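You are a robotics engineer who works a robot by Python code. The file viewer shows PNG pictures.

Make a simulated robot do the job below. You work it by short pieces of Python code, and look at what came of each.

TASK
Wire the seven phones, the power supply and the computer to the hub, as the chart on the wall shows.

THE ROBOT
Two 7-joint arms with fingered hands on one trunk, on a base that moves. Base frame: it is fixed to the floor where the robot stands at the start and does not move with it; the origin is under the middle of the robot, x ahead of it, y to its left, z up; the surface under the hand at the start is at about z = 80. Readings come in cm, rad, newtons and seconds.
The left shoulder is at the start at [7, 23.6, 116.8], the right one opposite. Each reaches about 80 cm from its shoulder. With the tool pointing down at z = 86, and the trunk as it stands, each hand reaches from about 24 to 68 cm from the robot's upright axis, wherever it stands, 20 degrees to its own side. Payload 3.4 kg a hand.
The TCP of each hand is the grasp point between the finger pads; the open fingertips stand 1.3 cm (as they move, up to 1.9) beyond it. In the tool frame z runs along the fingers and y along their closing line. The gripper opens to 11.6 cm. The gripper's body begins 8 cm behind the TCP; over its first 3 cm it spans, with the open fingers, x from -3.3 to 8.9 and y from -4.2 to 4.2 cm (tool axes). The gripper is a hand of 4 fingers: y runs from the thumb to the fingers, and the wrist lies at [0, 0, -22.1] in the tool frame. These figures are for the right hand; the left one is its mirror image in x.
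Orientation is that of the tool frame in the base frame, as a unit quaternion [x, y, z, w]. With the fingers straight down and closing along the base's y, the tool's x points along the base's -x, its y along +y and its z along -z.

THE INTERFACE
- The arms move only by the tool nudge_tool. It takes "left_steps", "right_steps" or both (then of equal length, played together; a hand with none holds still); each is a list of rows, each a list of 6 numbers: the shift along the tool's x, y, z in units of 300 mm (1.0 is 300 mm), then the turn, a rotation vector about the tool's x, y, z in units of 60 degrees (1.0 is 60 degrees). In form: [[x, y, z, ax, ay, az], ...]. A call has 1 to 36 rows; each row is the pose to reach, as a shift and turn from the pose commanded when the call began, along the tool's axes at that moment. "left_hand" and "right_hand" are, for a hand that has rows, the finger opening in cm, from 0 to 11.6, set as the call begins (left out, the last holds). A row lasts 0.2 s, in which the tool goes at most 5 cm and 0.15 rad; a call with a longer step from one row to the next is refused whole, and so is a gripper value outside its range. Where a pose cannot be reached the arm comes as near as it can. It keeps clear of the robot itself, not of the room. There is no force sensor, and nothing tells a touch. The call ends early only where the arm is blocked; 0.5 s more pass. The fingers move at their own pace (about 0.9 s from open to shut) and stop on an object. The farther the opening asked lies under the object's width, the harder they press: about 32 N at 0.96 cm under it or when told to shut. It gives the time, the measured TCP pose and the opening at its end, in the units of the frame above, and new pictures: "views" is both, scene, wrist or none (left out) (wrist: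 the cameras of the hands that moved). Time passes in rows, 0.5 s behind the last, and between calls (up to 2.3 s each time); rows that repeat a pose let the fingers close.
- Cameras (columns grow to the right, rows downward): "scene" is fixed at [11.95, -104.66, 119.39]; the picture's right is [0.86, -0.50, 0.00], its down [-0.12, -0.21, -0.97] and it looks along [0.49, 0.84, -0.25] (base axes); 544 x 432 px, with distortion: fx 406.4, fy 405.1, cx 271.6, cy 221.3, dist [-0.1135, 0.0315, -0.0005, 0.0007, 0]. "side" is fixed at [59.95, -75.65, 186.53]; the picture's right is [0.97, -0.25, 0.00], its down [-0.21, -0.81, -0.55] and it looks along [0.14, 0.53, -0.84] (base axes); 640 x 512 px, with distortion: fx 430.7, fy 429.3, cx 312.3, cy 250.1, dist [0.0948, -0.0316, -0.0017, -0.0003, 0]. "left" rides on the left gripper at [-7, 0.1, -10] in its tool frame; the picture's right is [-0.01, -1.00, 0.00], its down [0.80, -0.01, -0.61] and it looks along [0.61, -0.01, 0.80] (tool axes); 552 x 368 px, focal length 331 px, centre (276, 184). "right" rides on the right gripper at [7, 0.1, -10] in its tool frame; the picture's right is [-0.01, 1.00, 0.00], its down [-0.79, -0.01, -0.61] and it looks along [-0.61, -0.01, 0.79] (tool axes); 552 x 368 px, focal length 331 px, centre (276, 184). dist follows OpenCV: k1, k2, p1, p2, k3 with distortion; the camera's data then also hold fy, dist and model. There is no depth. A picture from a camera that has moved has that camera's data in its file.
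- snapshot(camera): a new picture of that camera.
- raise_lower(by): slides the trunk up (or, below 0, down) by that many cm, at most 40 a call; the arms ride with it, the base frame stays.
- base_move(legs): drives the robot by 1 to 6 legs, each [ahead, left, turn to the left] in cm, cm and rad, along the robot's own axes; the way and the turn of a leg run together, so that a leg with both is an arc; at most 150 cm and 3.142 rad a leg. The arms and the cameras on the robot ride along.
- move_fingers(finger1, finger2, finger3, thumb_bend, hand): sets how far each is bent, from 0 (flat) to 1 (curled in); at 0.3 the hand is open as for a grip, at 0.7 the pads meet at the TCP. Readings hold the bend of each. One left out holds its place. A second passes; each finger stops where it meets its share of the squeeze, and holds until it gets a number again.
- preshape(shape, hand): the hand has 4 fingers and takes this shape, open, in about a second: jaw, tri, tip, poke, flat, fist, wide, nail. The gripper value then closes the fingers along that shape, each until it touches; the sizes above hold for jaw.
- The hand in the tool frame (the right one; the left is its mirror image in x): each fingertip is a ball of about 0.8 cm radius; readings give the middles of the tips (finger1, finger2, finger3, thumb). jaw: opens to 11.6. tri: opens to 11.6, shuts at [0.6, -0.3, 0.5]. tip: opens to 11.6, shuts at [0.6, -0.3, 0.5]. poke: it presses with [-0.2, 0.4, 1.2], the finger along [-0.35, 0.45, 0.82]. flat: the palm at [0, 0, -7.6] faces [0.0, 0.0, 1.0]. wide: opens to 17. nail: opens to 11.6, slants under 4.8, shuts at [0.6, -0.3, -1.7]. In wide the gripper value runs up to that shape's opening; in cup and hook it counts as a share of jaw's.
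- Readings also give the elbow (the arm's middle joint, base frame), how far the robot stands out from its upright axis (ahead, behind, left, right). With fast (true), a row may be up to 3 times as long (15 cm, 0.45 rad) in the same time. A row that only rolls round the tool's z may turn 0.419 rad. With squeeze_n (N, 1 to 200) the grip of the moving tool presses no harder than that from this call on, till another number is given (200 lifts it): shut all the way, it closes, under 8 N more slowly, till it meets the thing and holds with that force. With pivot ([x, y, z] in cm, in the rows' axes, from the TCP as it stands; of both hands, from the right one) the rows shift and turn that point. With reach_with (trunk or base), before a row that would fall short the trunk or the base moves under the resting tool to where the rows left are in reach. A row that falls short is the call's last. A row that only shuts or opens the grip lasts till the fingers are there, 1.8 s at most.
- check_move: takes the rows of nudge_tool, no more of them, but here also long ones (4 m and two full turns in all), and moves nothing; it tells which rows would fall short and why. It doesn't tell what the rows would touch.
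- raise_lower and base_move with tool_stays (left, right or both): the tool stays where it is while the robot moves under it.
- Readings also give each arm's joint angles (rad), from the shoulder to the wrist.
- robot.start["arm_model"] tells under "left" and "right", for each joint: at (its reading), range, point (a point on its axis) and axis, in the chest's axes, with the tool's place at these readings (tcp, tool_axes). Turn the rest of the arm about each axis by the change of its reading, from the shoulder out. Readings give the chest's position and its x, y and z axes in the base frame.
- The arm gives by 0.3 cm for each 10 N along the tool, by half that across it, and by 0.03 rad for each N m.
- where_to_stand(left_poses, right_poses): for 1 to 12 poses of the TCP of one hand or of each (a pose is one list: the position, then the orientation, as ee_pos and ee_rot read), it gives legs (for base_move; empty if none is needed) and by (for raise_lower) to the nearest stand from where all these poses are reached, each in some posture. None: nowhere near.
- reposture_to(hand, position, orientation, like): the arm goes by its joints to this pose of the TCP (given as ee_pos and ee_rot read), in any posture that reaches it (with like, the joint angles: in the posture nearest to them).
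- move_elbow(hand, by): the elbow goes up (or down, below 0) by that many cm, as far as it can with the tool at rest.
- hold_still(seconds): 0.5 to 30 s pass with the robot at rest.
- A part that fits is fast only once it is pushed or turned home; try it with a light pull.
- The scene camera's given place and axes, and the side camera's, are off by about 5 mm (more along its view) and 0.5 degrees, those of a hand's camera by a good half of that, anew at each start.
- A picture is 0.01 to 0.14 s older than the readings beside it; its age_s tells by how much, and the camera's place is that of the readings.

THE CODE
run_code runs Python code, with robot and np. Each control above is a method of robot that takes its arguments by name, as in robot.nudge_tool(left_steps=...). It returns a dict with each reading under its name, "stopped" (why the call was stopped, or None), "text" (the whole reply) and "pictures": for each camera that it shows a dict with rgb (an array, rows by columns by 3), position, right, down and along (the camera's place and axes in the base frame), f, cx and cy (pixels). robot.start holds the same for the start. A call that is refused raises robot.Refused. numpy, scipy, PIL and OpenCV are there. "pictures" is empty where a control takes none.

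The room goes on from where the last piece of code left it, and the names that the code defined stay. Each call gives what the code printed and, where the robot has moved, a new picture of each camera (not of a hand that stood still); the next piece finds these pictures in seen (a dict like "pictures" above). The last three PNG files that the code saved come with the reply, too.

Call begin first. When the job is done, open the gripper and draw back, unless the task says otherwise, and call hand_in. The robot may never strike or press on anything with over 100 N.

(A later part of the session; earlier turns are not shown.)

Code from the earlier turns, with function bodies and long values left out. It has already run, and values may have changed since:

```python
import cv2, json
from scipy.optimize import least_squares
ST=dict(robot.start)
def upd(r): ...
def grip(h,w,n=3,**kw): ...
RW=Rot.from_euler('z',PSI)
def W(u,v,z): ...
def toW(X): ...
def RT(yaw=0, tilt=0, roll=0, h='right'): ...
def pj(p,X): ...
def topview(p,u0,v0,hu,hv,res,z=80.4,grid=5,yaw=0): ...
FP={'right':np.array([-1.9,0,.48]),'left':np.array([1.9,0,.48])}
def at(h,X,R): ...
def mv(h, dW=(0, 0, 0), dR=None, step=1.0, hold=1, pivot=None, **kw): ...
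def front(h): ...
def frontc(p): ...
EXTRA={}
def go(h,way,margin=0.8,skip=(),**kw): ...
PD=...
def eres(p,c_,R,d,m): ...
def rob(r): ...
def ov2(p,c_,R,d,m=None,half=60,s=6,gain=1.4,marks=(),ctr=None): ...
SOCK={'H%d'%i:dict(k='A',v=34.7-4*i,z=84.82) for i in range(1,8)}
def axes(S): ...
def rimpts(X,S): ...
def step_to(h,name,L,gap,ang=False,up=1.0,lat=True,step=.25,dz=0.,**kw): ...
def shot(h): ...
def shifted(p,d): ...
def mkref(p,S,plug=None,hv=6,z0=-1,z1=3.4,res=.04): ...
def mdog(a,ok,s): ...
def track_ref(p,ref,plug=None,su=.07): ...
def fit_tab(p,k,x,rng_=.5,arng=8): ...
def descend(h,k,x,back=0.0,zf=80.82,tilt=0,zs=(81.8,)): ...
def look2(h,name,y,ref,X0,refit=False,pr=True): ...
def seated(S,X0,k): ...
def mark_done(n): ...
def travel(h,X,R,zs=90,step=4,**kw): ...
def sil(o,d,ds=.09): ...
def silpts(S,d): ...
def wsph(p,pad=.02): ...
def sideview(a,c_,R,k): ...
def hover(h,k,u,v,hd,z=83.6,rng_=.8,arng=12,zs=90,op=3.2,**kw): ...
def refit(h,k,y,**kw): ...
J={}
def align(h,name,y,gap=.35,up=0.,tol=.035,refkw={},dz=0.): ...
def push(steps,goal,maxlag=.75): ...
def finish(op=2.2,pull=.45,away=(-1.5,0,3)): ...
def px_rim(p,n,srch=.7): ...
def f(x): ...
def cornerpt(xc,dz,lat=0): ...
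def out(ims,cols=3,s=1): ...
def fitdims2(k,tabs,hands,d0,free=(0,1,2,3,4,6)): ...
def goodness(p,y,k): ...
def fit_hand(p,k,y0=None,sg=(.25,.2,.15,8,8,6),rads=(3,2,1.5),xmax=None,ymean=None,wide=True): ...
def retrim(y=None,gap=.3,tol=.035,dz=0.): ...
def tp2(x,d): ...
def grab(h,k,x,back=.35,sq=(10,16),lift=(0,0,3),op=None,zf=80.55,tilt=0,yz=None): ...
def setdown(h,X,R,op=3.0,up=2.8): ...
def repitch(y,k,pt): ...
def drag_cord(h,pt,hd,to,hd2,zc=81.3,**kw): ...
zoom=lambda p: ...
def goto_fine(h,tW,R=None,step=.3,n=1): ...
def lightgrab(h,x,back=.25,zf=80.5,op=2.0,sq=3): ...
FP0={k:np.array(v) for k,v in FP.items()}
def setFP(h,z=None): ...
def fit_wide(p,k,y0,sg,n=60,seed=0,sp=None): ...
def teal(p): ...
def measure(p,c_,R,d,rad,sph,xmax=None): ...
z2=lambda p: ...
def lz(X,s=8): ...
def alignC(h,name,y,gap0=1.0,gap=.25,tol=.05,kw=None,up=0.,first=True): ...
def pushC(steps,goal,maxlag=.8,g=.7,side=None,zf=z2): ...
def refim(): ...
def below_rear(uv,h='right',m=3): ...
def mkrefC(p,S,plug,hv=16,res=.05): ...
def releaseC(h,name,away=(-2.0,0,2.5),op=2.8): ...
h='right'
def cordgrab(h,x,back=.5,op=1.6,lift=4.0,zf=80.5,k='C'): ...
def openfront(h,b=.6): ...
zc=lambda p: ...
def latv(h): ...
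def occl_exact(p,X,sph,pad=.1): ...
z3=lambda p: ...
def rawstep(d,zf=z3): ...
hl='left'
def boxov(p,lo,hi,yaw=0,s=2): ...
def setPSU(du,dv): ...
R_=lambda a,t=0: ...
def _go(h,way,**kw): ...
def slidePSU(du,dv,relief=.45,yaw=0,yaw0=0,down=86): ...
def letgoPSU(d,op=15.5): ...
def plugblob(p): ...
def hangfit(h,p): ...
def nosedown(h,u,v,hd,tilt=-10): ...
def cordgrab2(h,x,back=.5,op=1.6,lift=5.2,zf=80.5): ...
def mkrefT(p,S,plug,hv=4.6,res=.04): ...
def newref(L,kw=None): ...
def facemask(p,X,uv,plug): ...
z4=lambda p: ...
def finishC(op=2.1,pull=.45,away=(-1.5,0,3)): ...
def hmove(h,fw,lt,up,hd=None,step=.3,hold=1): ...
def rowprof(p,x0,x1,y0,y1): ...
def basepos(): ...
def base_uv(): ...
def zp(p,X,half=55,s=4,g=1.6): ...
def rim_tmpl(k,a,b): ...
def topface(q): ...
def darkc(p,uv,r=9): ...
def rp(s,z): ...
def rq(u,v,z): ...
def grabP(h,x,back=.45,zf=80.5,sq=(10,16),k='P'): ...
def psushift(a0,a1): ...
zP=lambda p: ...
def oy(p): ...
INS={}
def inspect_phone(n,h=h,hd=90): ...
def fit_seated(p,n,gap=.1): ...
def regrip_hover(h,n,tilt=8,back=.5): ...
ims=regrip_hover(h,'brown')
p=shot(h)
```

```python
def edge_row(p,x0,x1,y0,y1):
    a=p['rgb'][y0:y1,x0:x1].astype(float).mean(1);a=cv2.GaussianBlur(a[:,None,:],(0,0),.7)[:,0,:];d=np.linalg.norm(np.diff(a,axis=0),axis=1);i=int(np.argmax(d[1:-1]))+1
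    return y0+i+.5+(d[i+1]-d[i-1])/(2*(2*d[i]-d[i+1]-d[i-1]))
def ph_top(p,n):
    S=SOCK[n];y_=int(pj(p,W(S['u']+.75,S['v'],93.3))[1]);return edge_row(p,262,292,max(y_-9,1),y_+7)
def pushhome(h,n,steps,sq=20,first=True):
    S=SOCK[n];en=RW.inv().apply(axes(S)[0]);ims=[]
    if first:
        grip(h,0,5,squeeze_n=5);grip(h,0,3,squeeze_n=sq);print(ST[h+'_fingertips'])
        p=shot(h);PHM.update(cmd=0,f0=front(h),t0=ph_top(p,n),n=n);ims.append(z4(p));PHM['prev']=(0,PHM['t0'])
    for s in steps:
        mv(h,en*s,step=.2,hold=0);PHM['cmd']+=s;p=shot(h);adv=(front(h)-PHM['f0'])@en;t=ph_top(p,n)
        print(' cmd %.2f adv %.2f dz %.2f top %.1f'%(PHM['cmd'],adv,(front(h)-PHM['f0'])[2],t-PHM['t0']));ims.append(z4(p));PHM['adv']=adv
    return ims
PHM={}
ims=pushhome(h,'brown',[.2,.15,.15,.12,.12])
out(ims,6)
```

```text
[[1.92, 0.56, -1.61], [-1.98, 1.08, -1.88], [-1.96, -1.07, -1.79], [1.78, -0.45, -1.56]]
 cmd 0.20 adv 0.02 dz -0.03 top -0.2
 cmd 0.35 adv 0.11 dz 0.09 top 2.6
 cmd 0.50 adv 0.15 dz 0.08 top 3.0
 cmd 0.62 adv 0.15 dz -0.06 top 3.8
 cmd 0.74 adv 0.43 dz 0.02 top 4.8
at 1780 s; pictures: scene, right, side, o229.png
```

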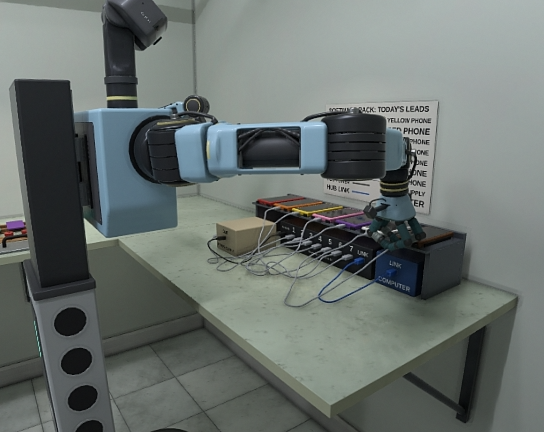

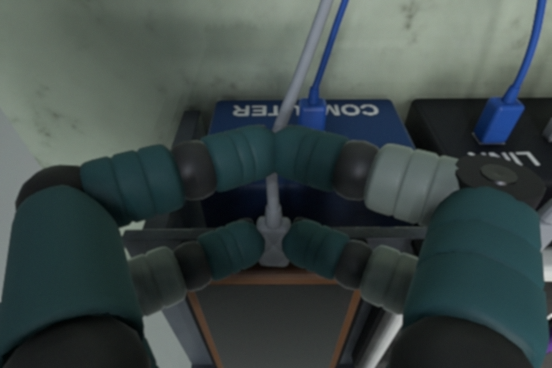

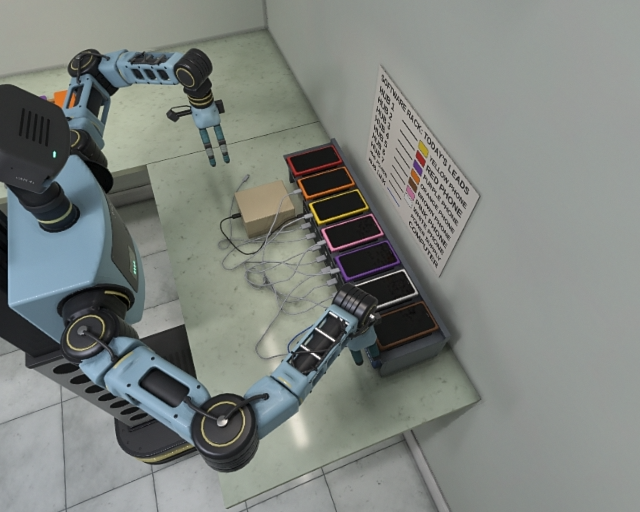

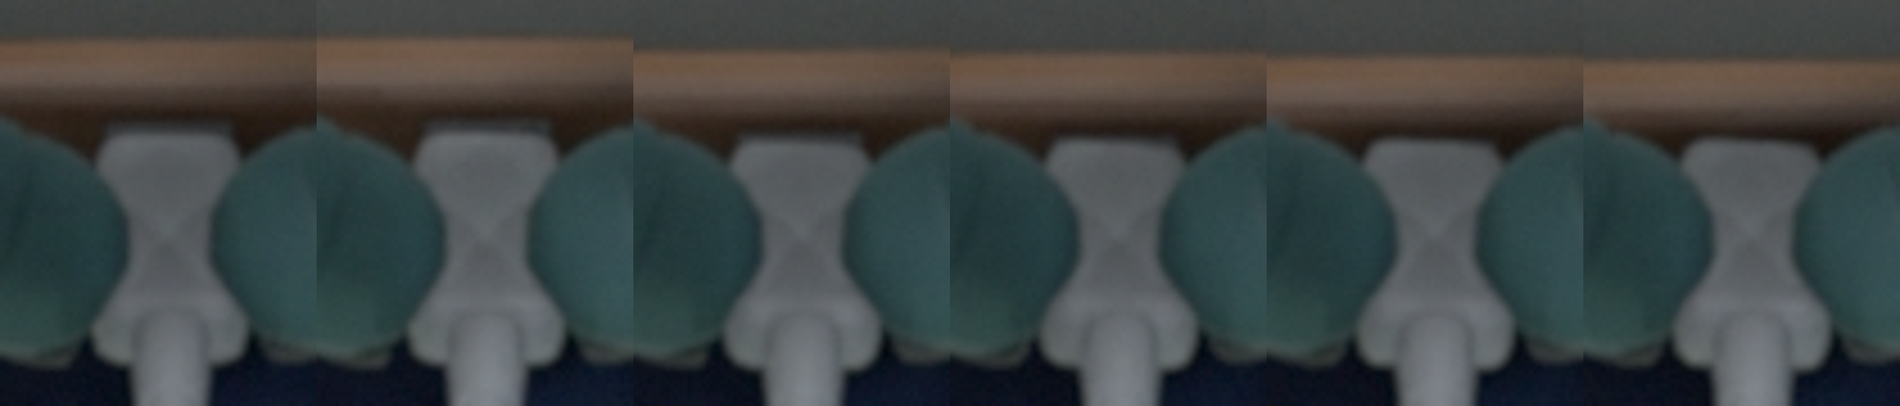

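```python
ims=pushhome(h,'brown',[.12,.12,.12],first=False)
out(ims,6)
```

```text
cmd 0.86 adv 0.46 dz 0.05 top 5.8
 cmd 0.98 adv 0.44 dz -0.04 top 6.7
 cmd 1.10 adv 0.39 dz 0.12 top 8.8
at 1781 s; pictures: scene, side, o230.png
```

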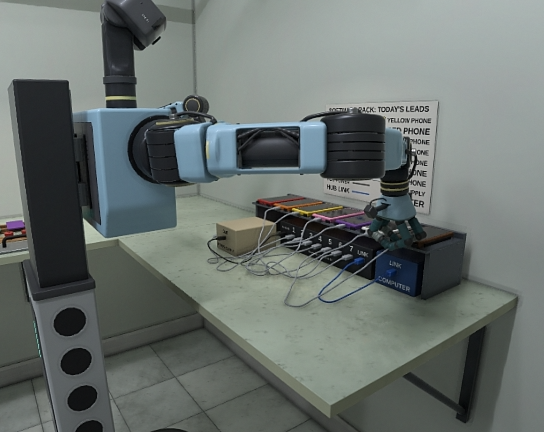

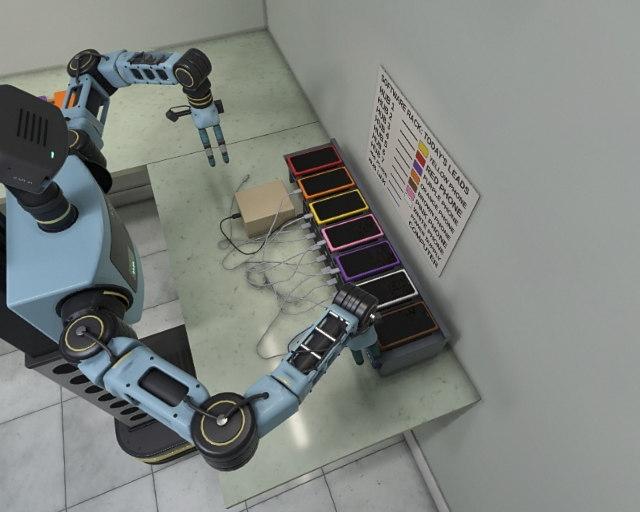

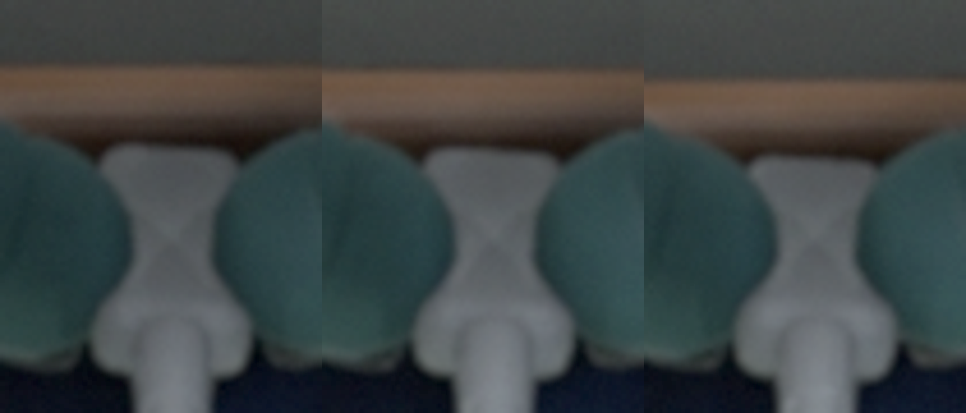

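```python
def letgo_home(h,n):
    S=SOCK[n];en=RW.inv().apply(axes(S)[0])
    mv(h,-en*max(0,PHM['cmd']-PHM['adv']-.1),step=.3,hold=0)
    grip(h,0,2,squeeze_n=3);mv(h,-en*.35,step=.25,hold=0)
    grip(h,2.3,3,squeeze_n=32);mv(h,(0,0,1.2),step=.6,hold=0);mv(h,(-1,0,4.5),step=1.5,hold=0);J['modeT']=False
def insp(n):
    grip(h,6,3);im=inspect_phone(n);return im
letgo_home(h,'brown')
out([insp('brown')],1)
```

```text
at 1792 s; pictures: scene, right, side, o231.png
```

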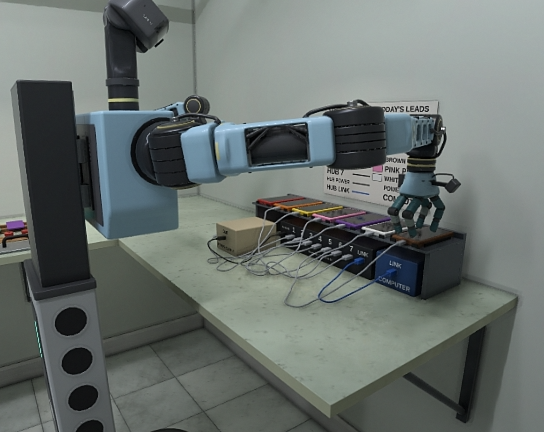

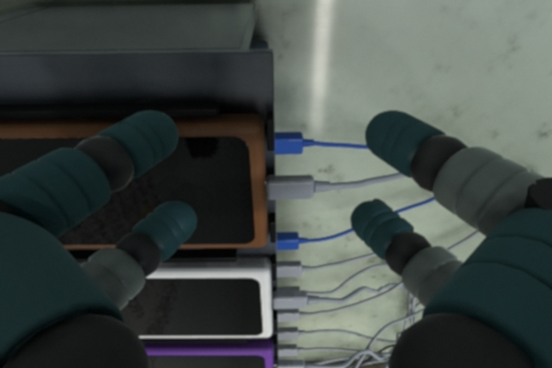

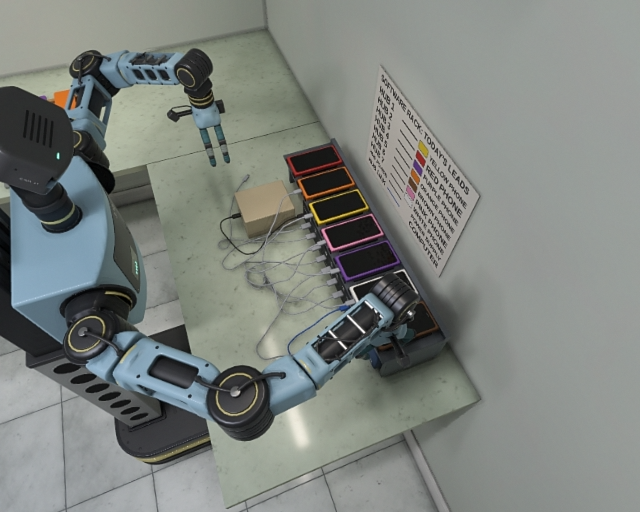

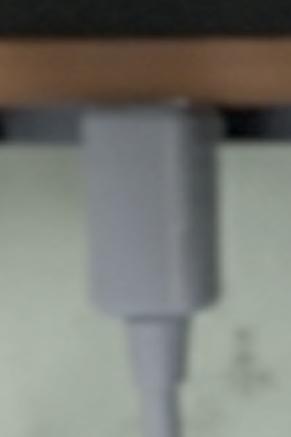

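```python
go(h,[at(h,W(-7,-3,100),RT(40,0,h=h))],step=3,quiet=True)
ims=regrip_hover(h,'white')[-1:]
ims+=pushhome(h,'white',[.2,.15,.15,.12,.12,.12])
out(ims,4)
```

```text
plug [-0.08  0.13  0.04] 86 move [-0.02  0.28 -0.96]
 plug [-0.09  0.05  0.05] 86 move [ 0.01 -0.08 -0.85]
 plug [0.02 0.01 0.04] 34 move [ 0.06 -0.15  0.04]
[[1.87, 0.64, -1.66], [-1.86, 1.23, -1.7], [-1.93, -1.04, -1.81], [1.95, -0.35, -1.71]]
 cmd 0.20 adv -0.13 dz -0.02 top 0.9
 cmd 0.35 adv -0.09 dz 0.18 top 2.5
 cmd 0.50 adv -0.08 dz 0.17 top 2.8
 cmd 0.62 adv -0.04 dz 0.17 top 3.1
 cmd 0.74 adv 0.05 dz 0.04 top 4.4
 cmd 0.86 adv 0.24 dz 0.26 top 6.7
at 1806 s; pictures: scene, right, side, o232.png
```

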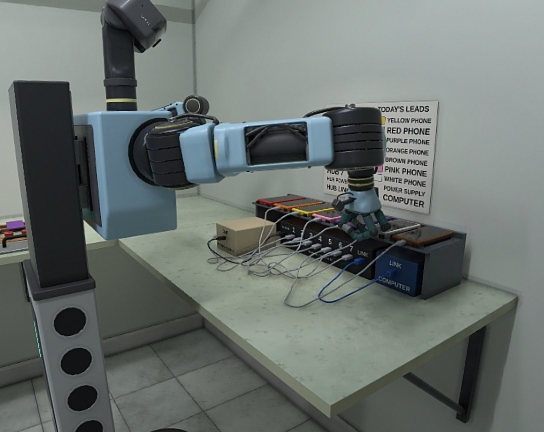

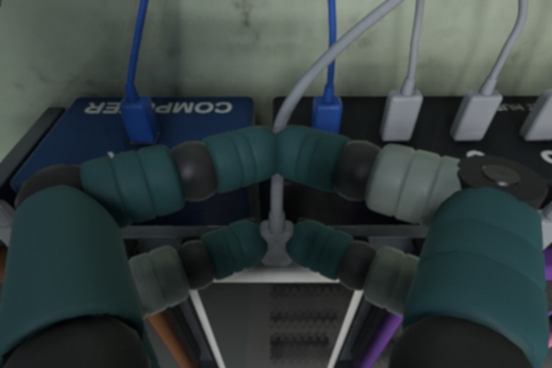

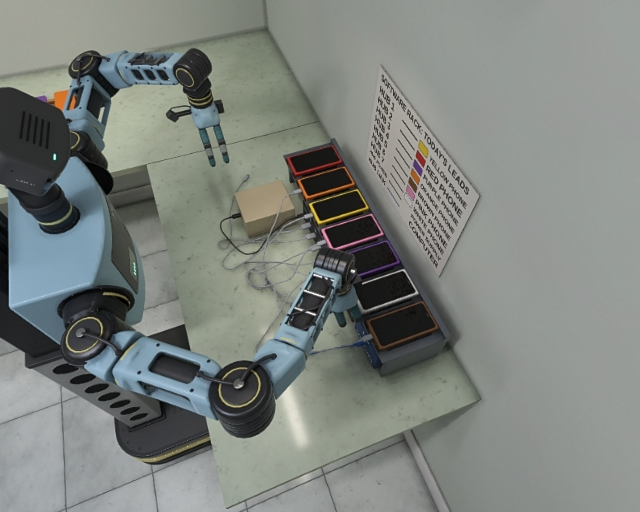

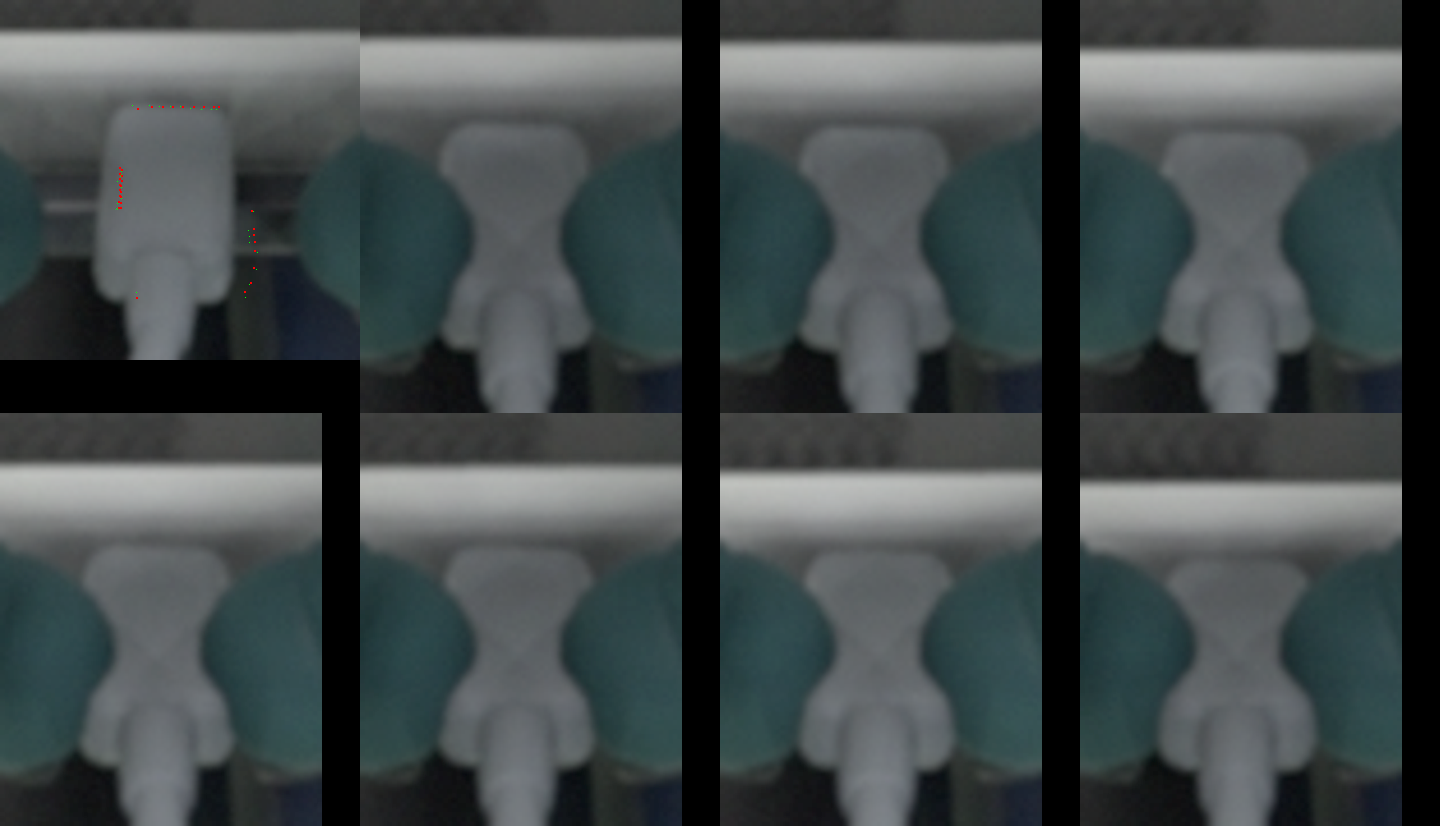

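```python
ims=pushhome(h,'white',[.1,.1],first=False)
out(ims,4)
```

```text
cmd 0.96 adv 0.27 dz 0.26 top 7.7
 cmd 1.06 adv 0.34 dz 0.20 top 8.3
at 1808 s; pictures: scene, side, o233.png
```

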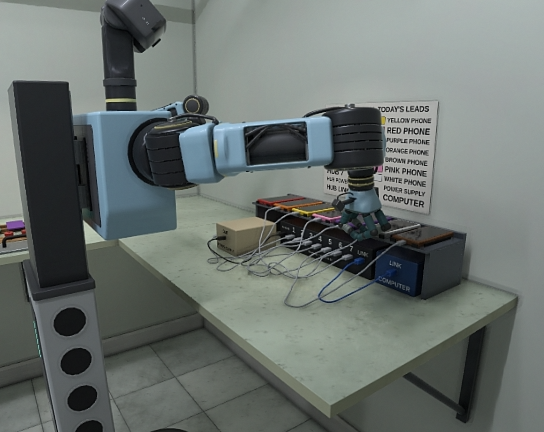

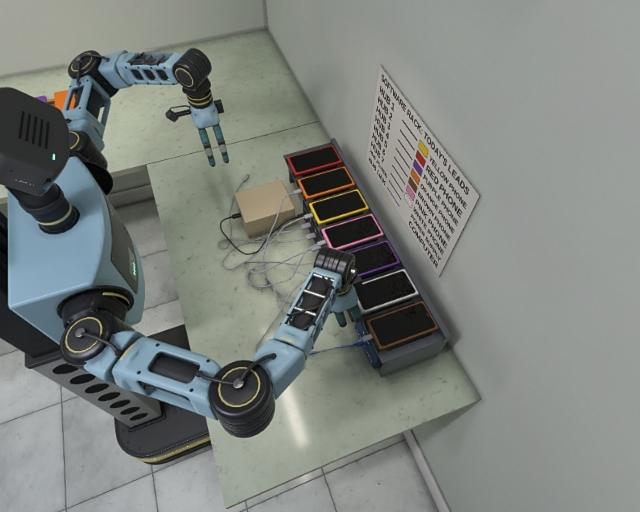

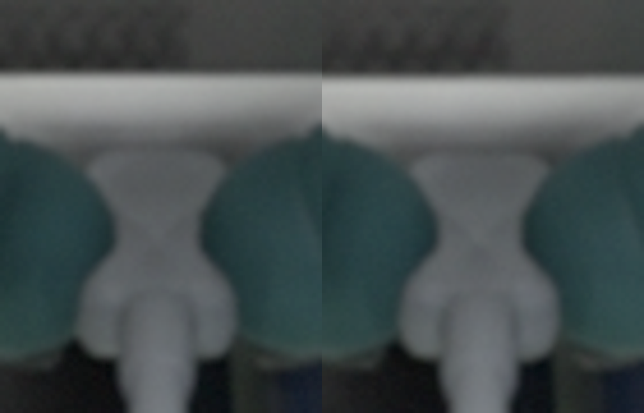

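```python
letgo_home(h,'white');imw=insp('white')
go(h,[at(h,W(-7,6,100),RT(40,0,h=h))],step=3,quiet=True)
ims=regrip_hover(h,'purple')[-1:]
p=shot(h)
out([imw]+ims+[z4(p),p['rgb']],4)
```

```text
plug [-0.04  0.09  0.06] 78 move [ 0.42 -0.05 -1.05]
 plug [-0.04  0.2  -0.01] 69 move [ 0.16  0.12 -0.73]
 plug [-0.02  0.21  0.03] 57 move [-0.15  0.04 -0.21]
at 1828 s; pictures: scene, right, side, o234.png
```

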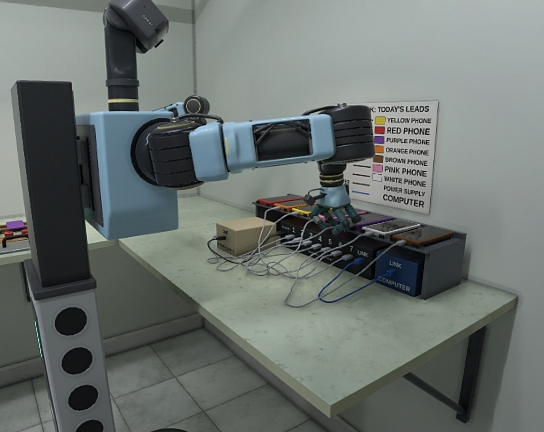

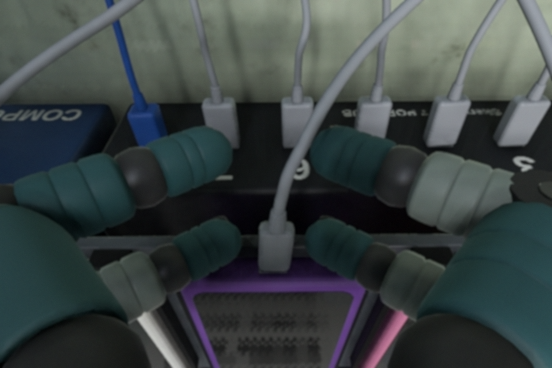

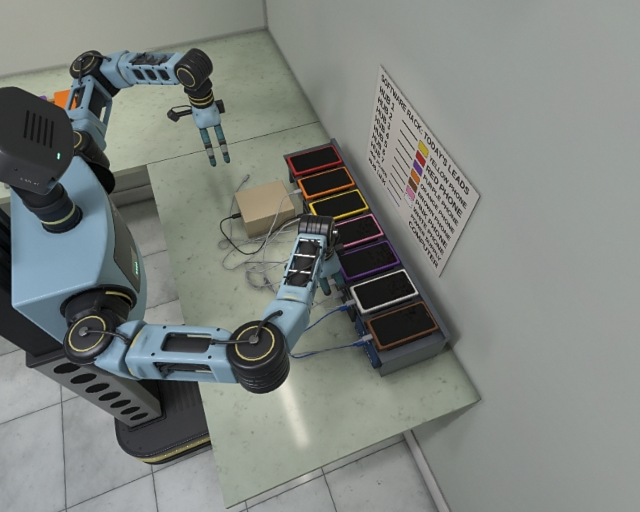

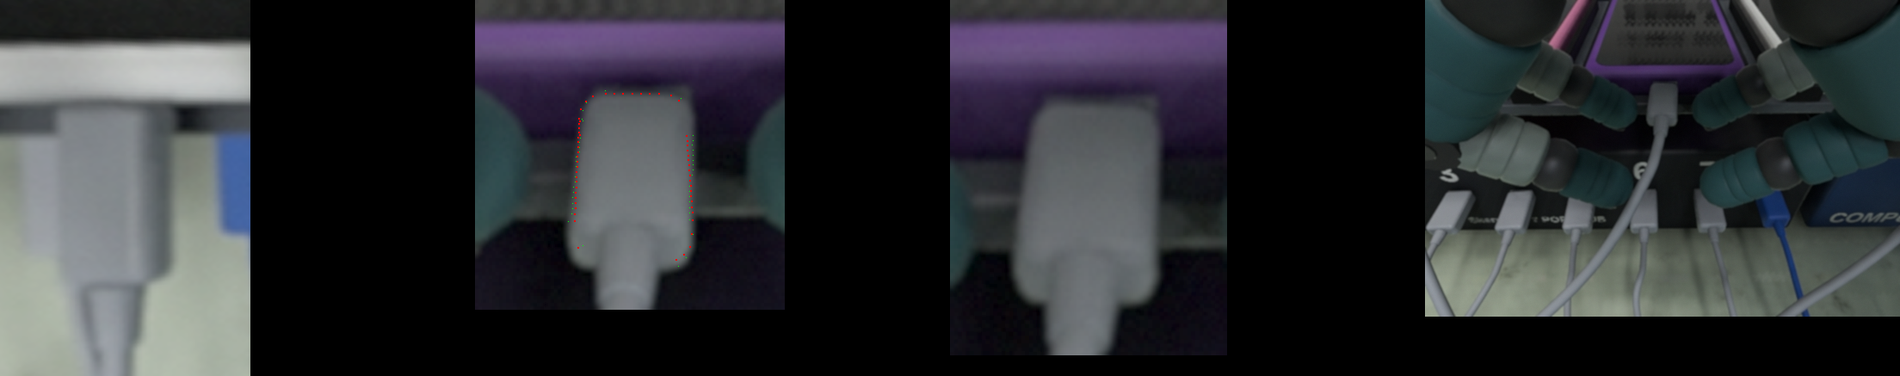

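```python
ims=pushhome(h,'purple',[.2,.15,.15,.12,.12,.12,.12])
out(ims,4)
```

```text
[[1.95, 0.63, -1.71], [-1.92, 1.06, -1.7], [-1.92, -1.18, -1.86], [1.89, -0.53, -1.79]]
 cmd 0.20 adv 0.21 dz 0.03 top 1.4
 cmd 0.35 adv 0.25 dz 0.08 top 3.1
 cmd 0.50 adv 0.30 dz -0.02 top 3.9
 cmd 0.62 adv 0.29 dz -0.02 top 3.9
 cmd 0.74 adv 0.32 dz 0.01 top 4.9
 cmd 0.86 adv 0.37 dz 0.03 top 4.9
 cmd 0.98 adv 0.41 dz 0.05 top 6.0
at 1835 s; pictures: scene, right, side, o235.png
```

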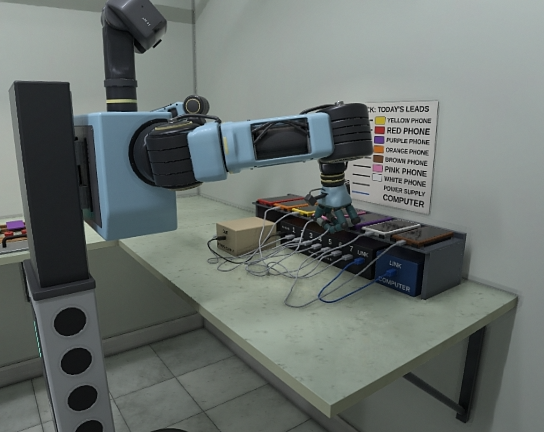

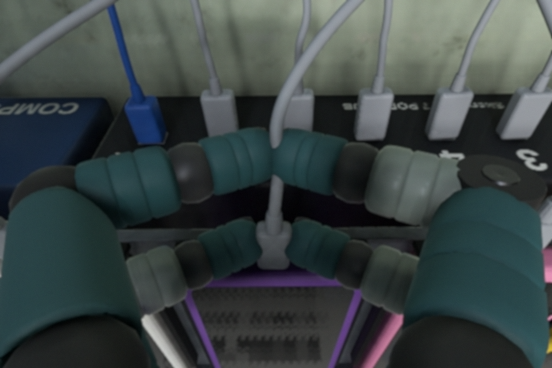

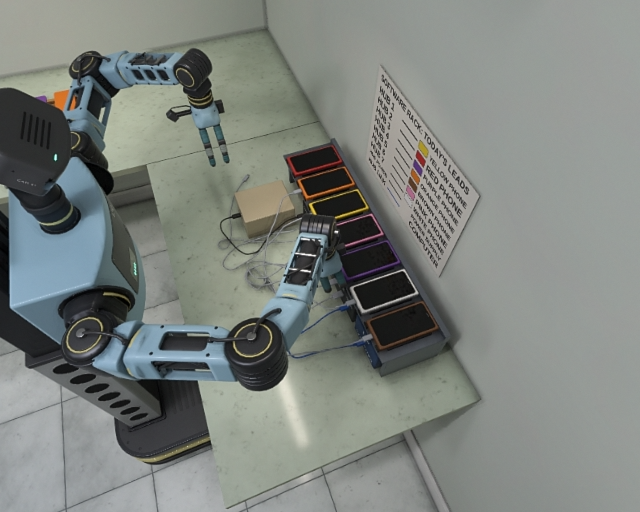

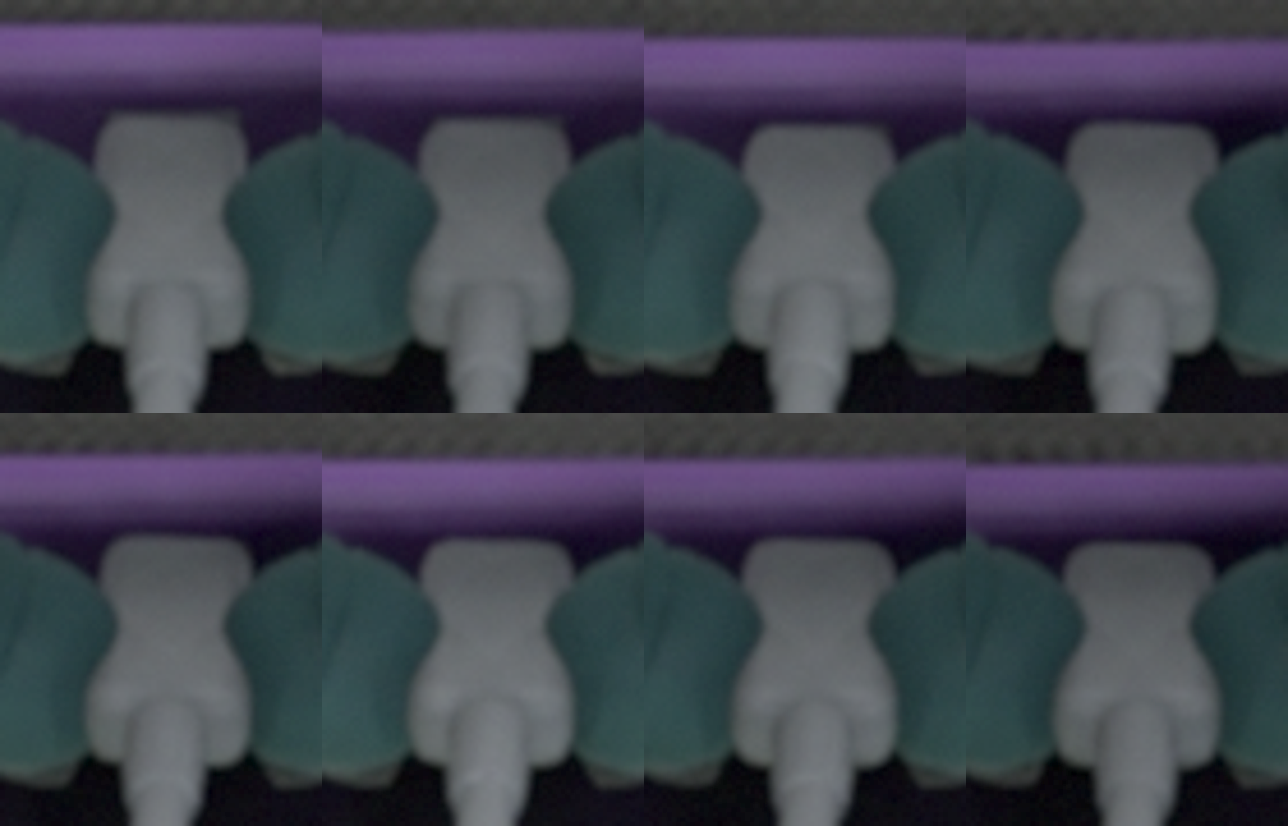

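```python
ims=pushhome(h,'purple',[.1,.1],first=False)
letgo_home(h,'purple');ims.append(insp('purple'))
out(ims,4)
```

```text
cmd 1.08 adv 0.42 dz 0.06 top 6.0
 cmd 1.18 adv 0.49 dz 0.06 top 6.5
at 1847 s; pictures: scene, right, side, o236.png
```

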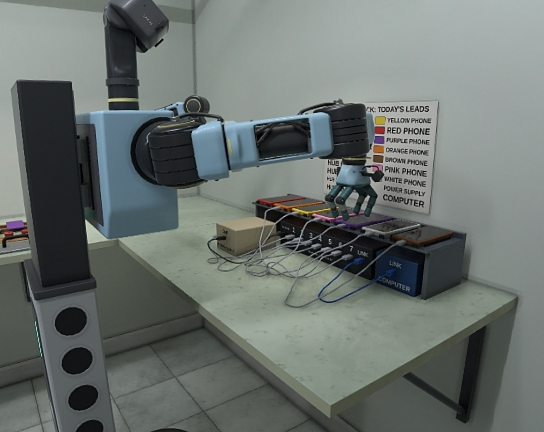

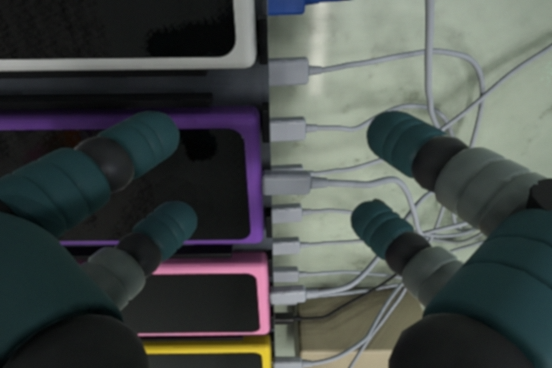

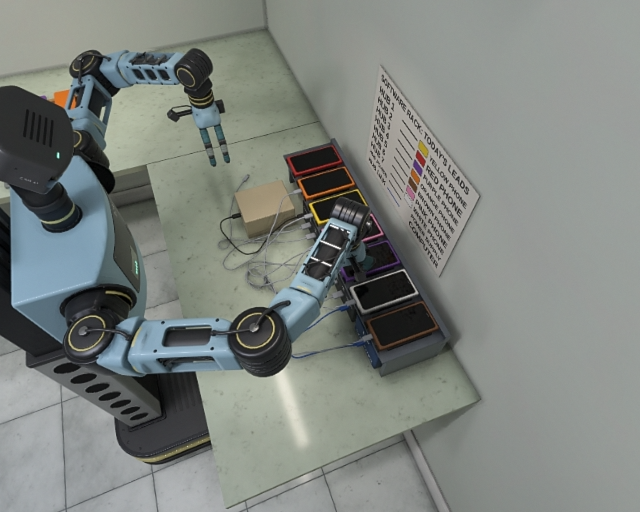

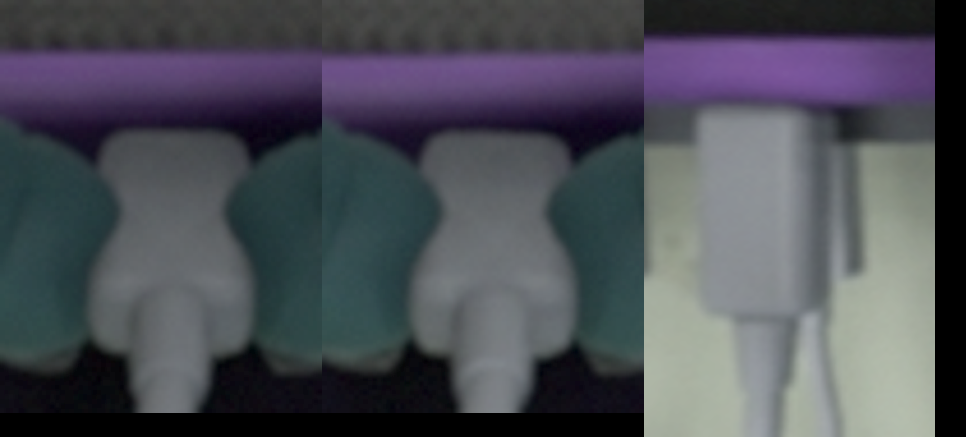

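```python
go(h,[at(h,W(-7,12,101),RT(30,0,h=h))],step=3,quiet=True)
r=upd(robot.base_move(legs=[[-2,14,0]]));print(toW(np.array(ST['chest position'])),front(h))
ims=regrip_hover(h,'yellow')[-1:]
p=shot(h)
out(ims+[z4(p),p['rgb']],4)
```

```text
[-59.579  36.536 114.15 ] [ -9.232  26.177 100.994]
 plug [-0.08 -0.01  0.16] 84 move [ 0.03 -0.09 -0.91]
 plug [-0.11 -0.01  0.08] 85 move [-0.02  0.01 -0.71]
 plug [-0.14 -0.1   0.1 ] 88 move [ 0.    0.02 -0.13]
at 1857 s; pictures: scene, right, left, side, o237.png
```

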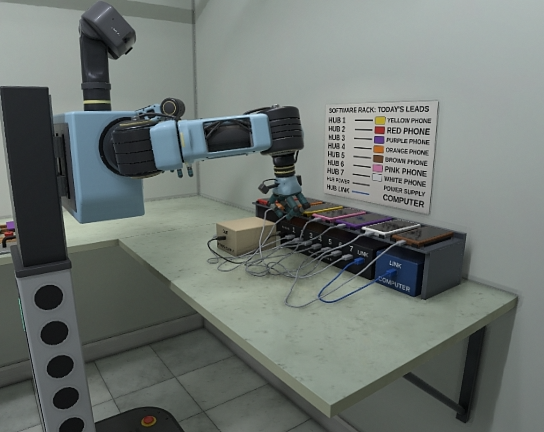

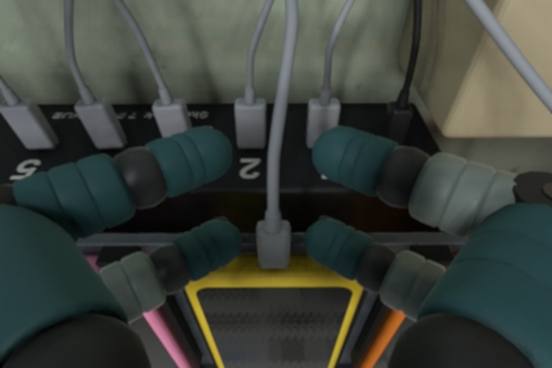

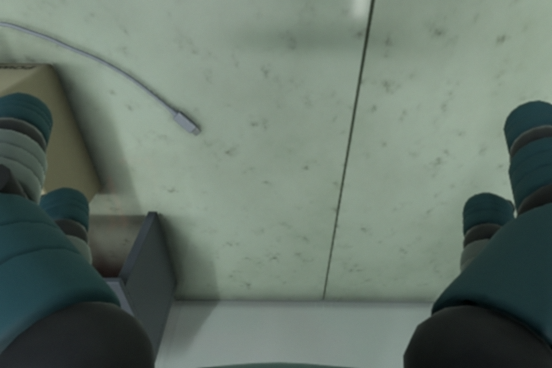

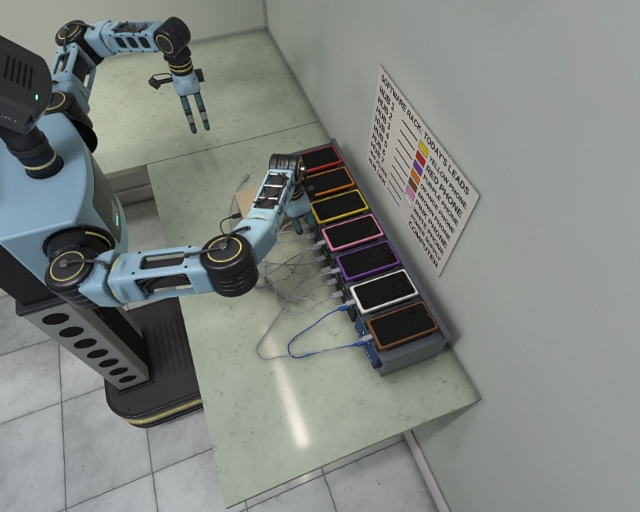

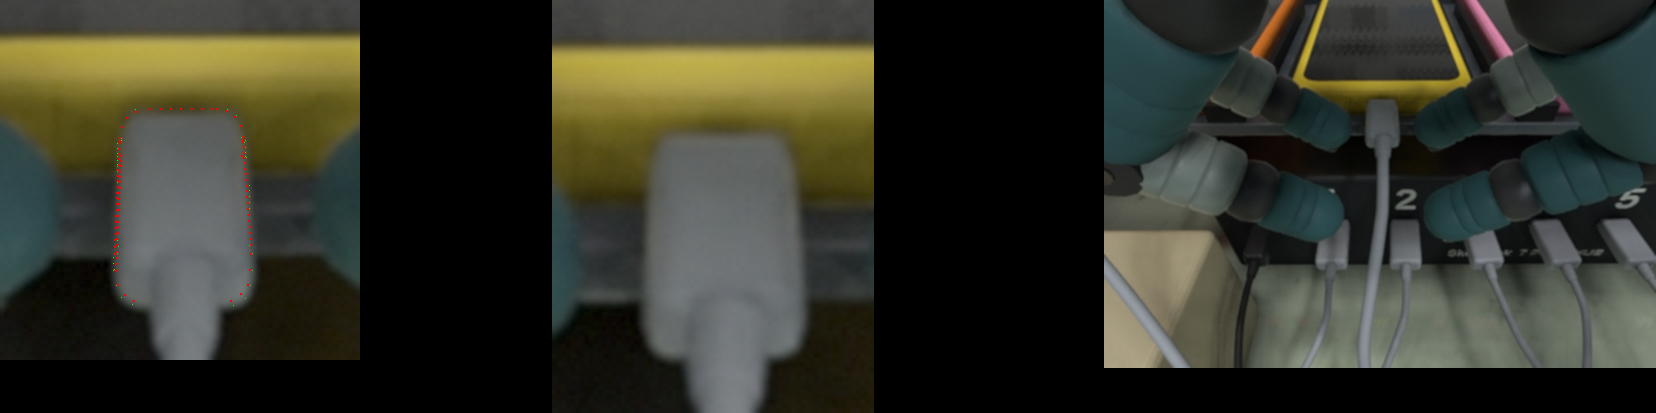

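```python
ims=pushhome(h,'yellow',[.2,.15,.15,.12,.12,.12,.12])
out(ims,4)
```

```text
[[1.87, 0.67, -1.69], [-1.85, 1.02, -1.77], [-1.94, -1.15, -1.79], [1.94, -0.55, -1.72]]
 cmd 0.20 adv -0.11 dz 0.11 top -0.0
 cmd 0.35 adv 0.01 dz -0.05 top -0.1
 cmd 0.50 adv 0.06 dz 0.12 top 2.3
 cmd 0.62 adv 0.21 dz 0.07 top 3.0
 cmd 0.74 adv 0.23 dz 0.11 top 4.0
 cmd 0.86 adv 0.23 dz 0.01 top 5.2
 cmd 0.98 adv 0.24 dz 0.01 top 5.7
at 1864 s; pictures: scene, right, side, o238.png
```

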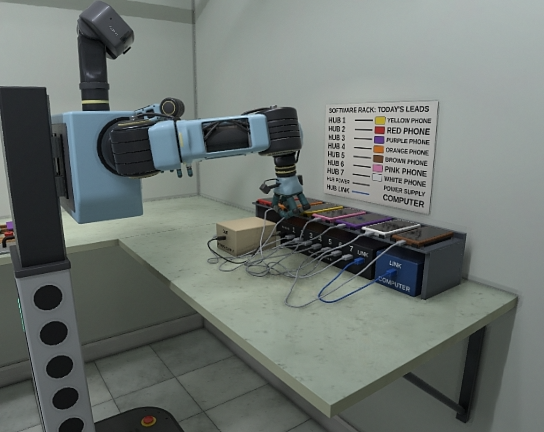

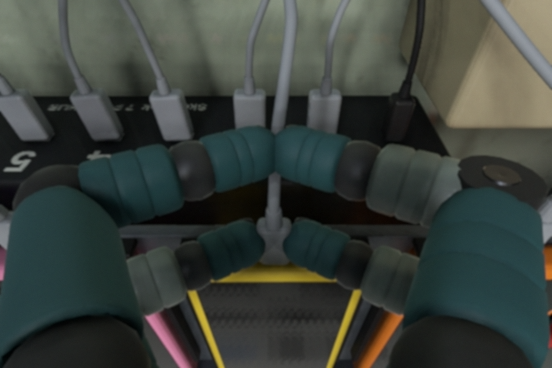

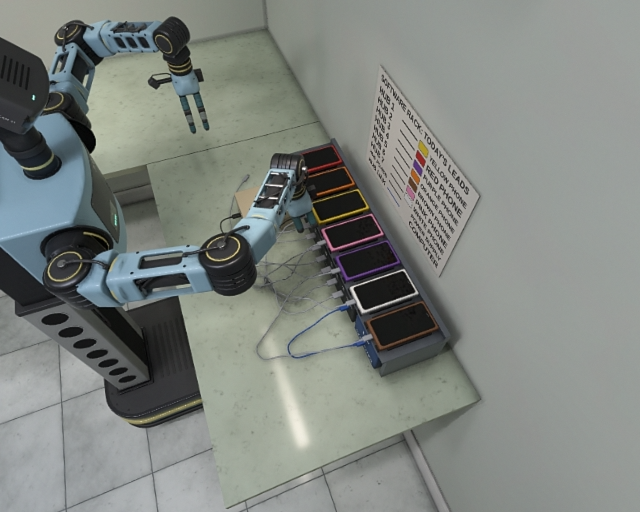

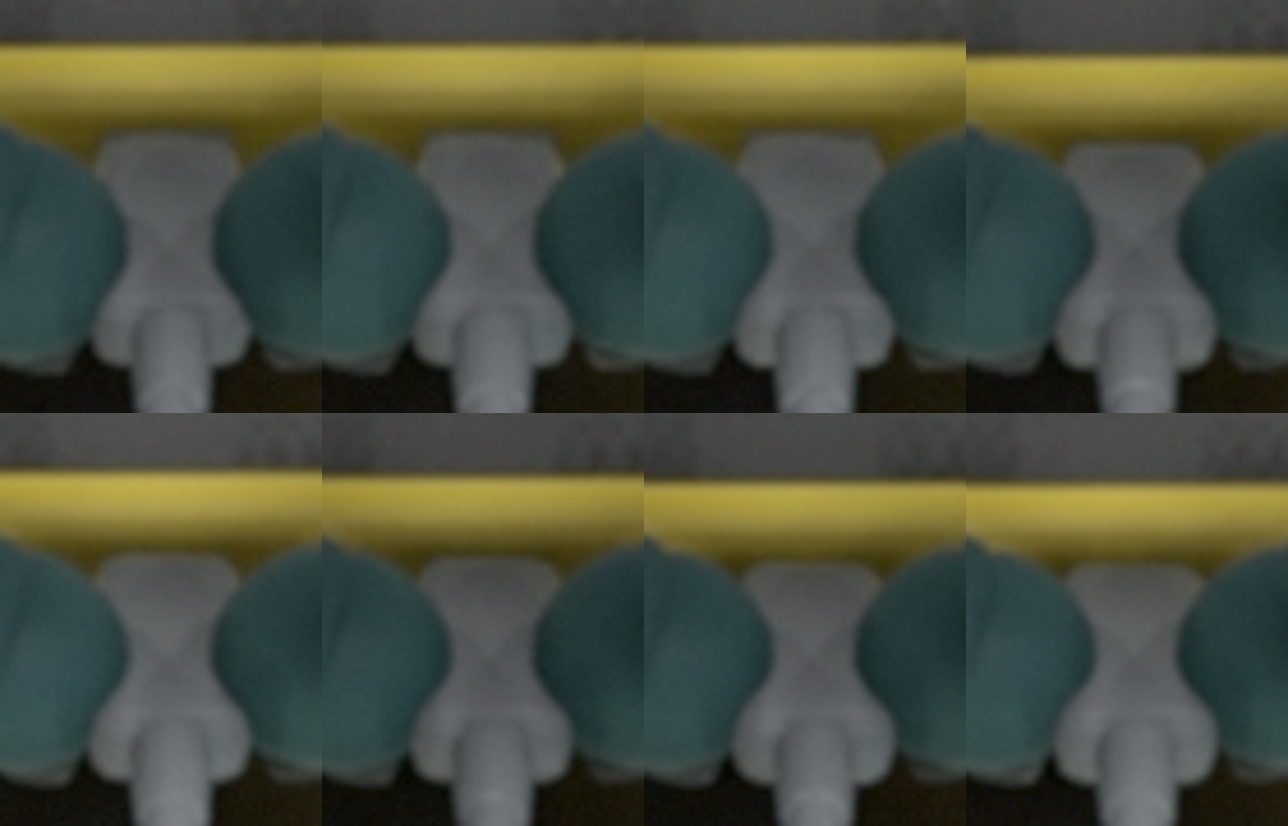

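```python
letgo_home(h,'yellow');ims=[insp('yellow')]
out(ims,4)
```

```text
at 1875 s; pictures: scene, right, side, o239.png
```

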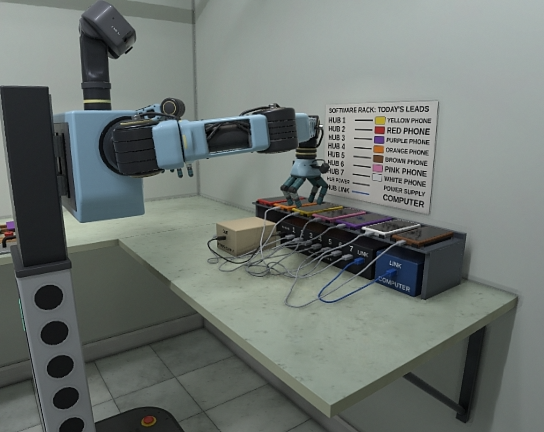

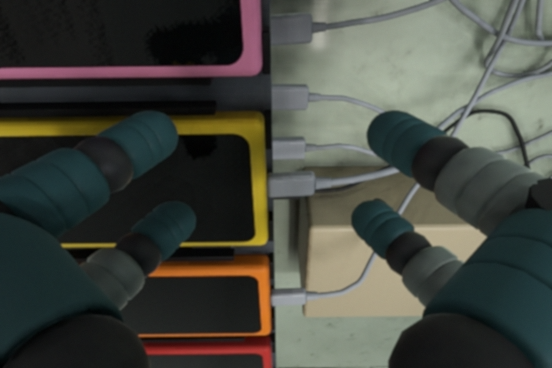

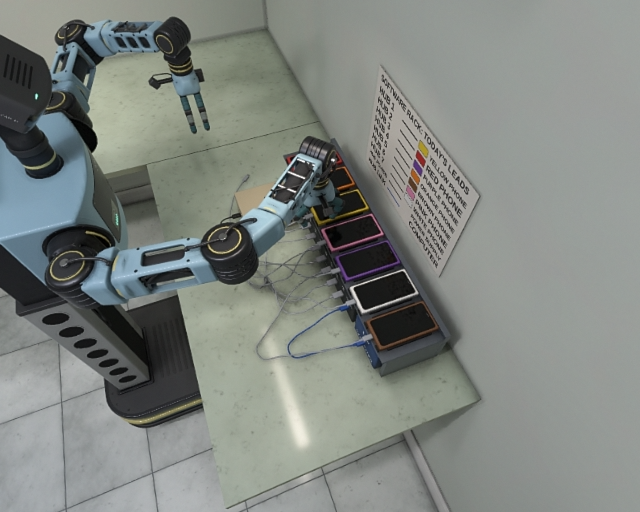

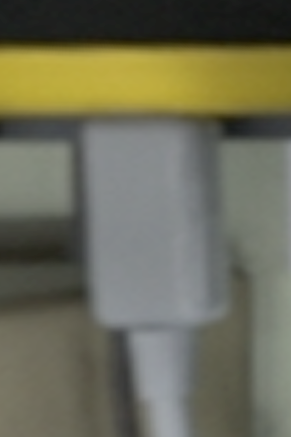

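```python
go(h,[at(h,W(-10,22,102),RT(40,0,h=h)),at(h,W(-22,6,104),RT(0,0,h=h))],step=3,quiet=True)
upd(robot.preshape(shape='nail',hand=hl));grip(hl,5,3,squeeze_n=32);FP[hl]=FP0[hl].copy();J['modeC']=J['modeT']=False
go(hl,[at(hl,W(-16,58,94),RT(20,0,h=hl))],step=3,hold=2,quiet=True)
p=shot(hl);out([p['rgb'],topview(p,-15,53,10,9,.03,80.3,1)],2)
```

```text
at 1884 s; pictures: scene, right, left, side, o240.png
```

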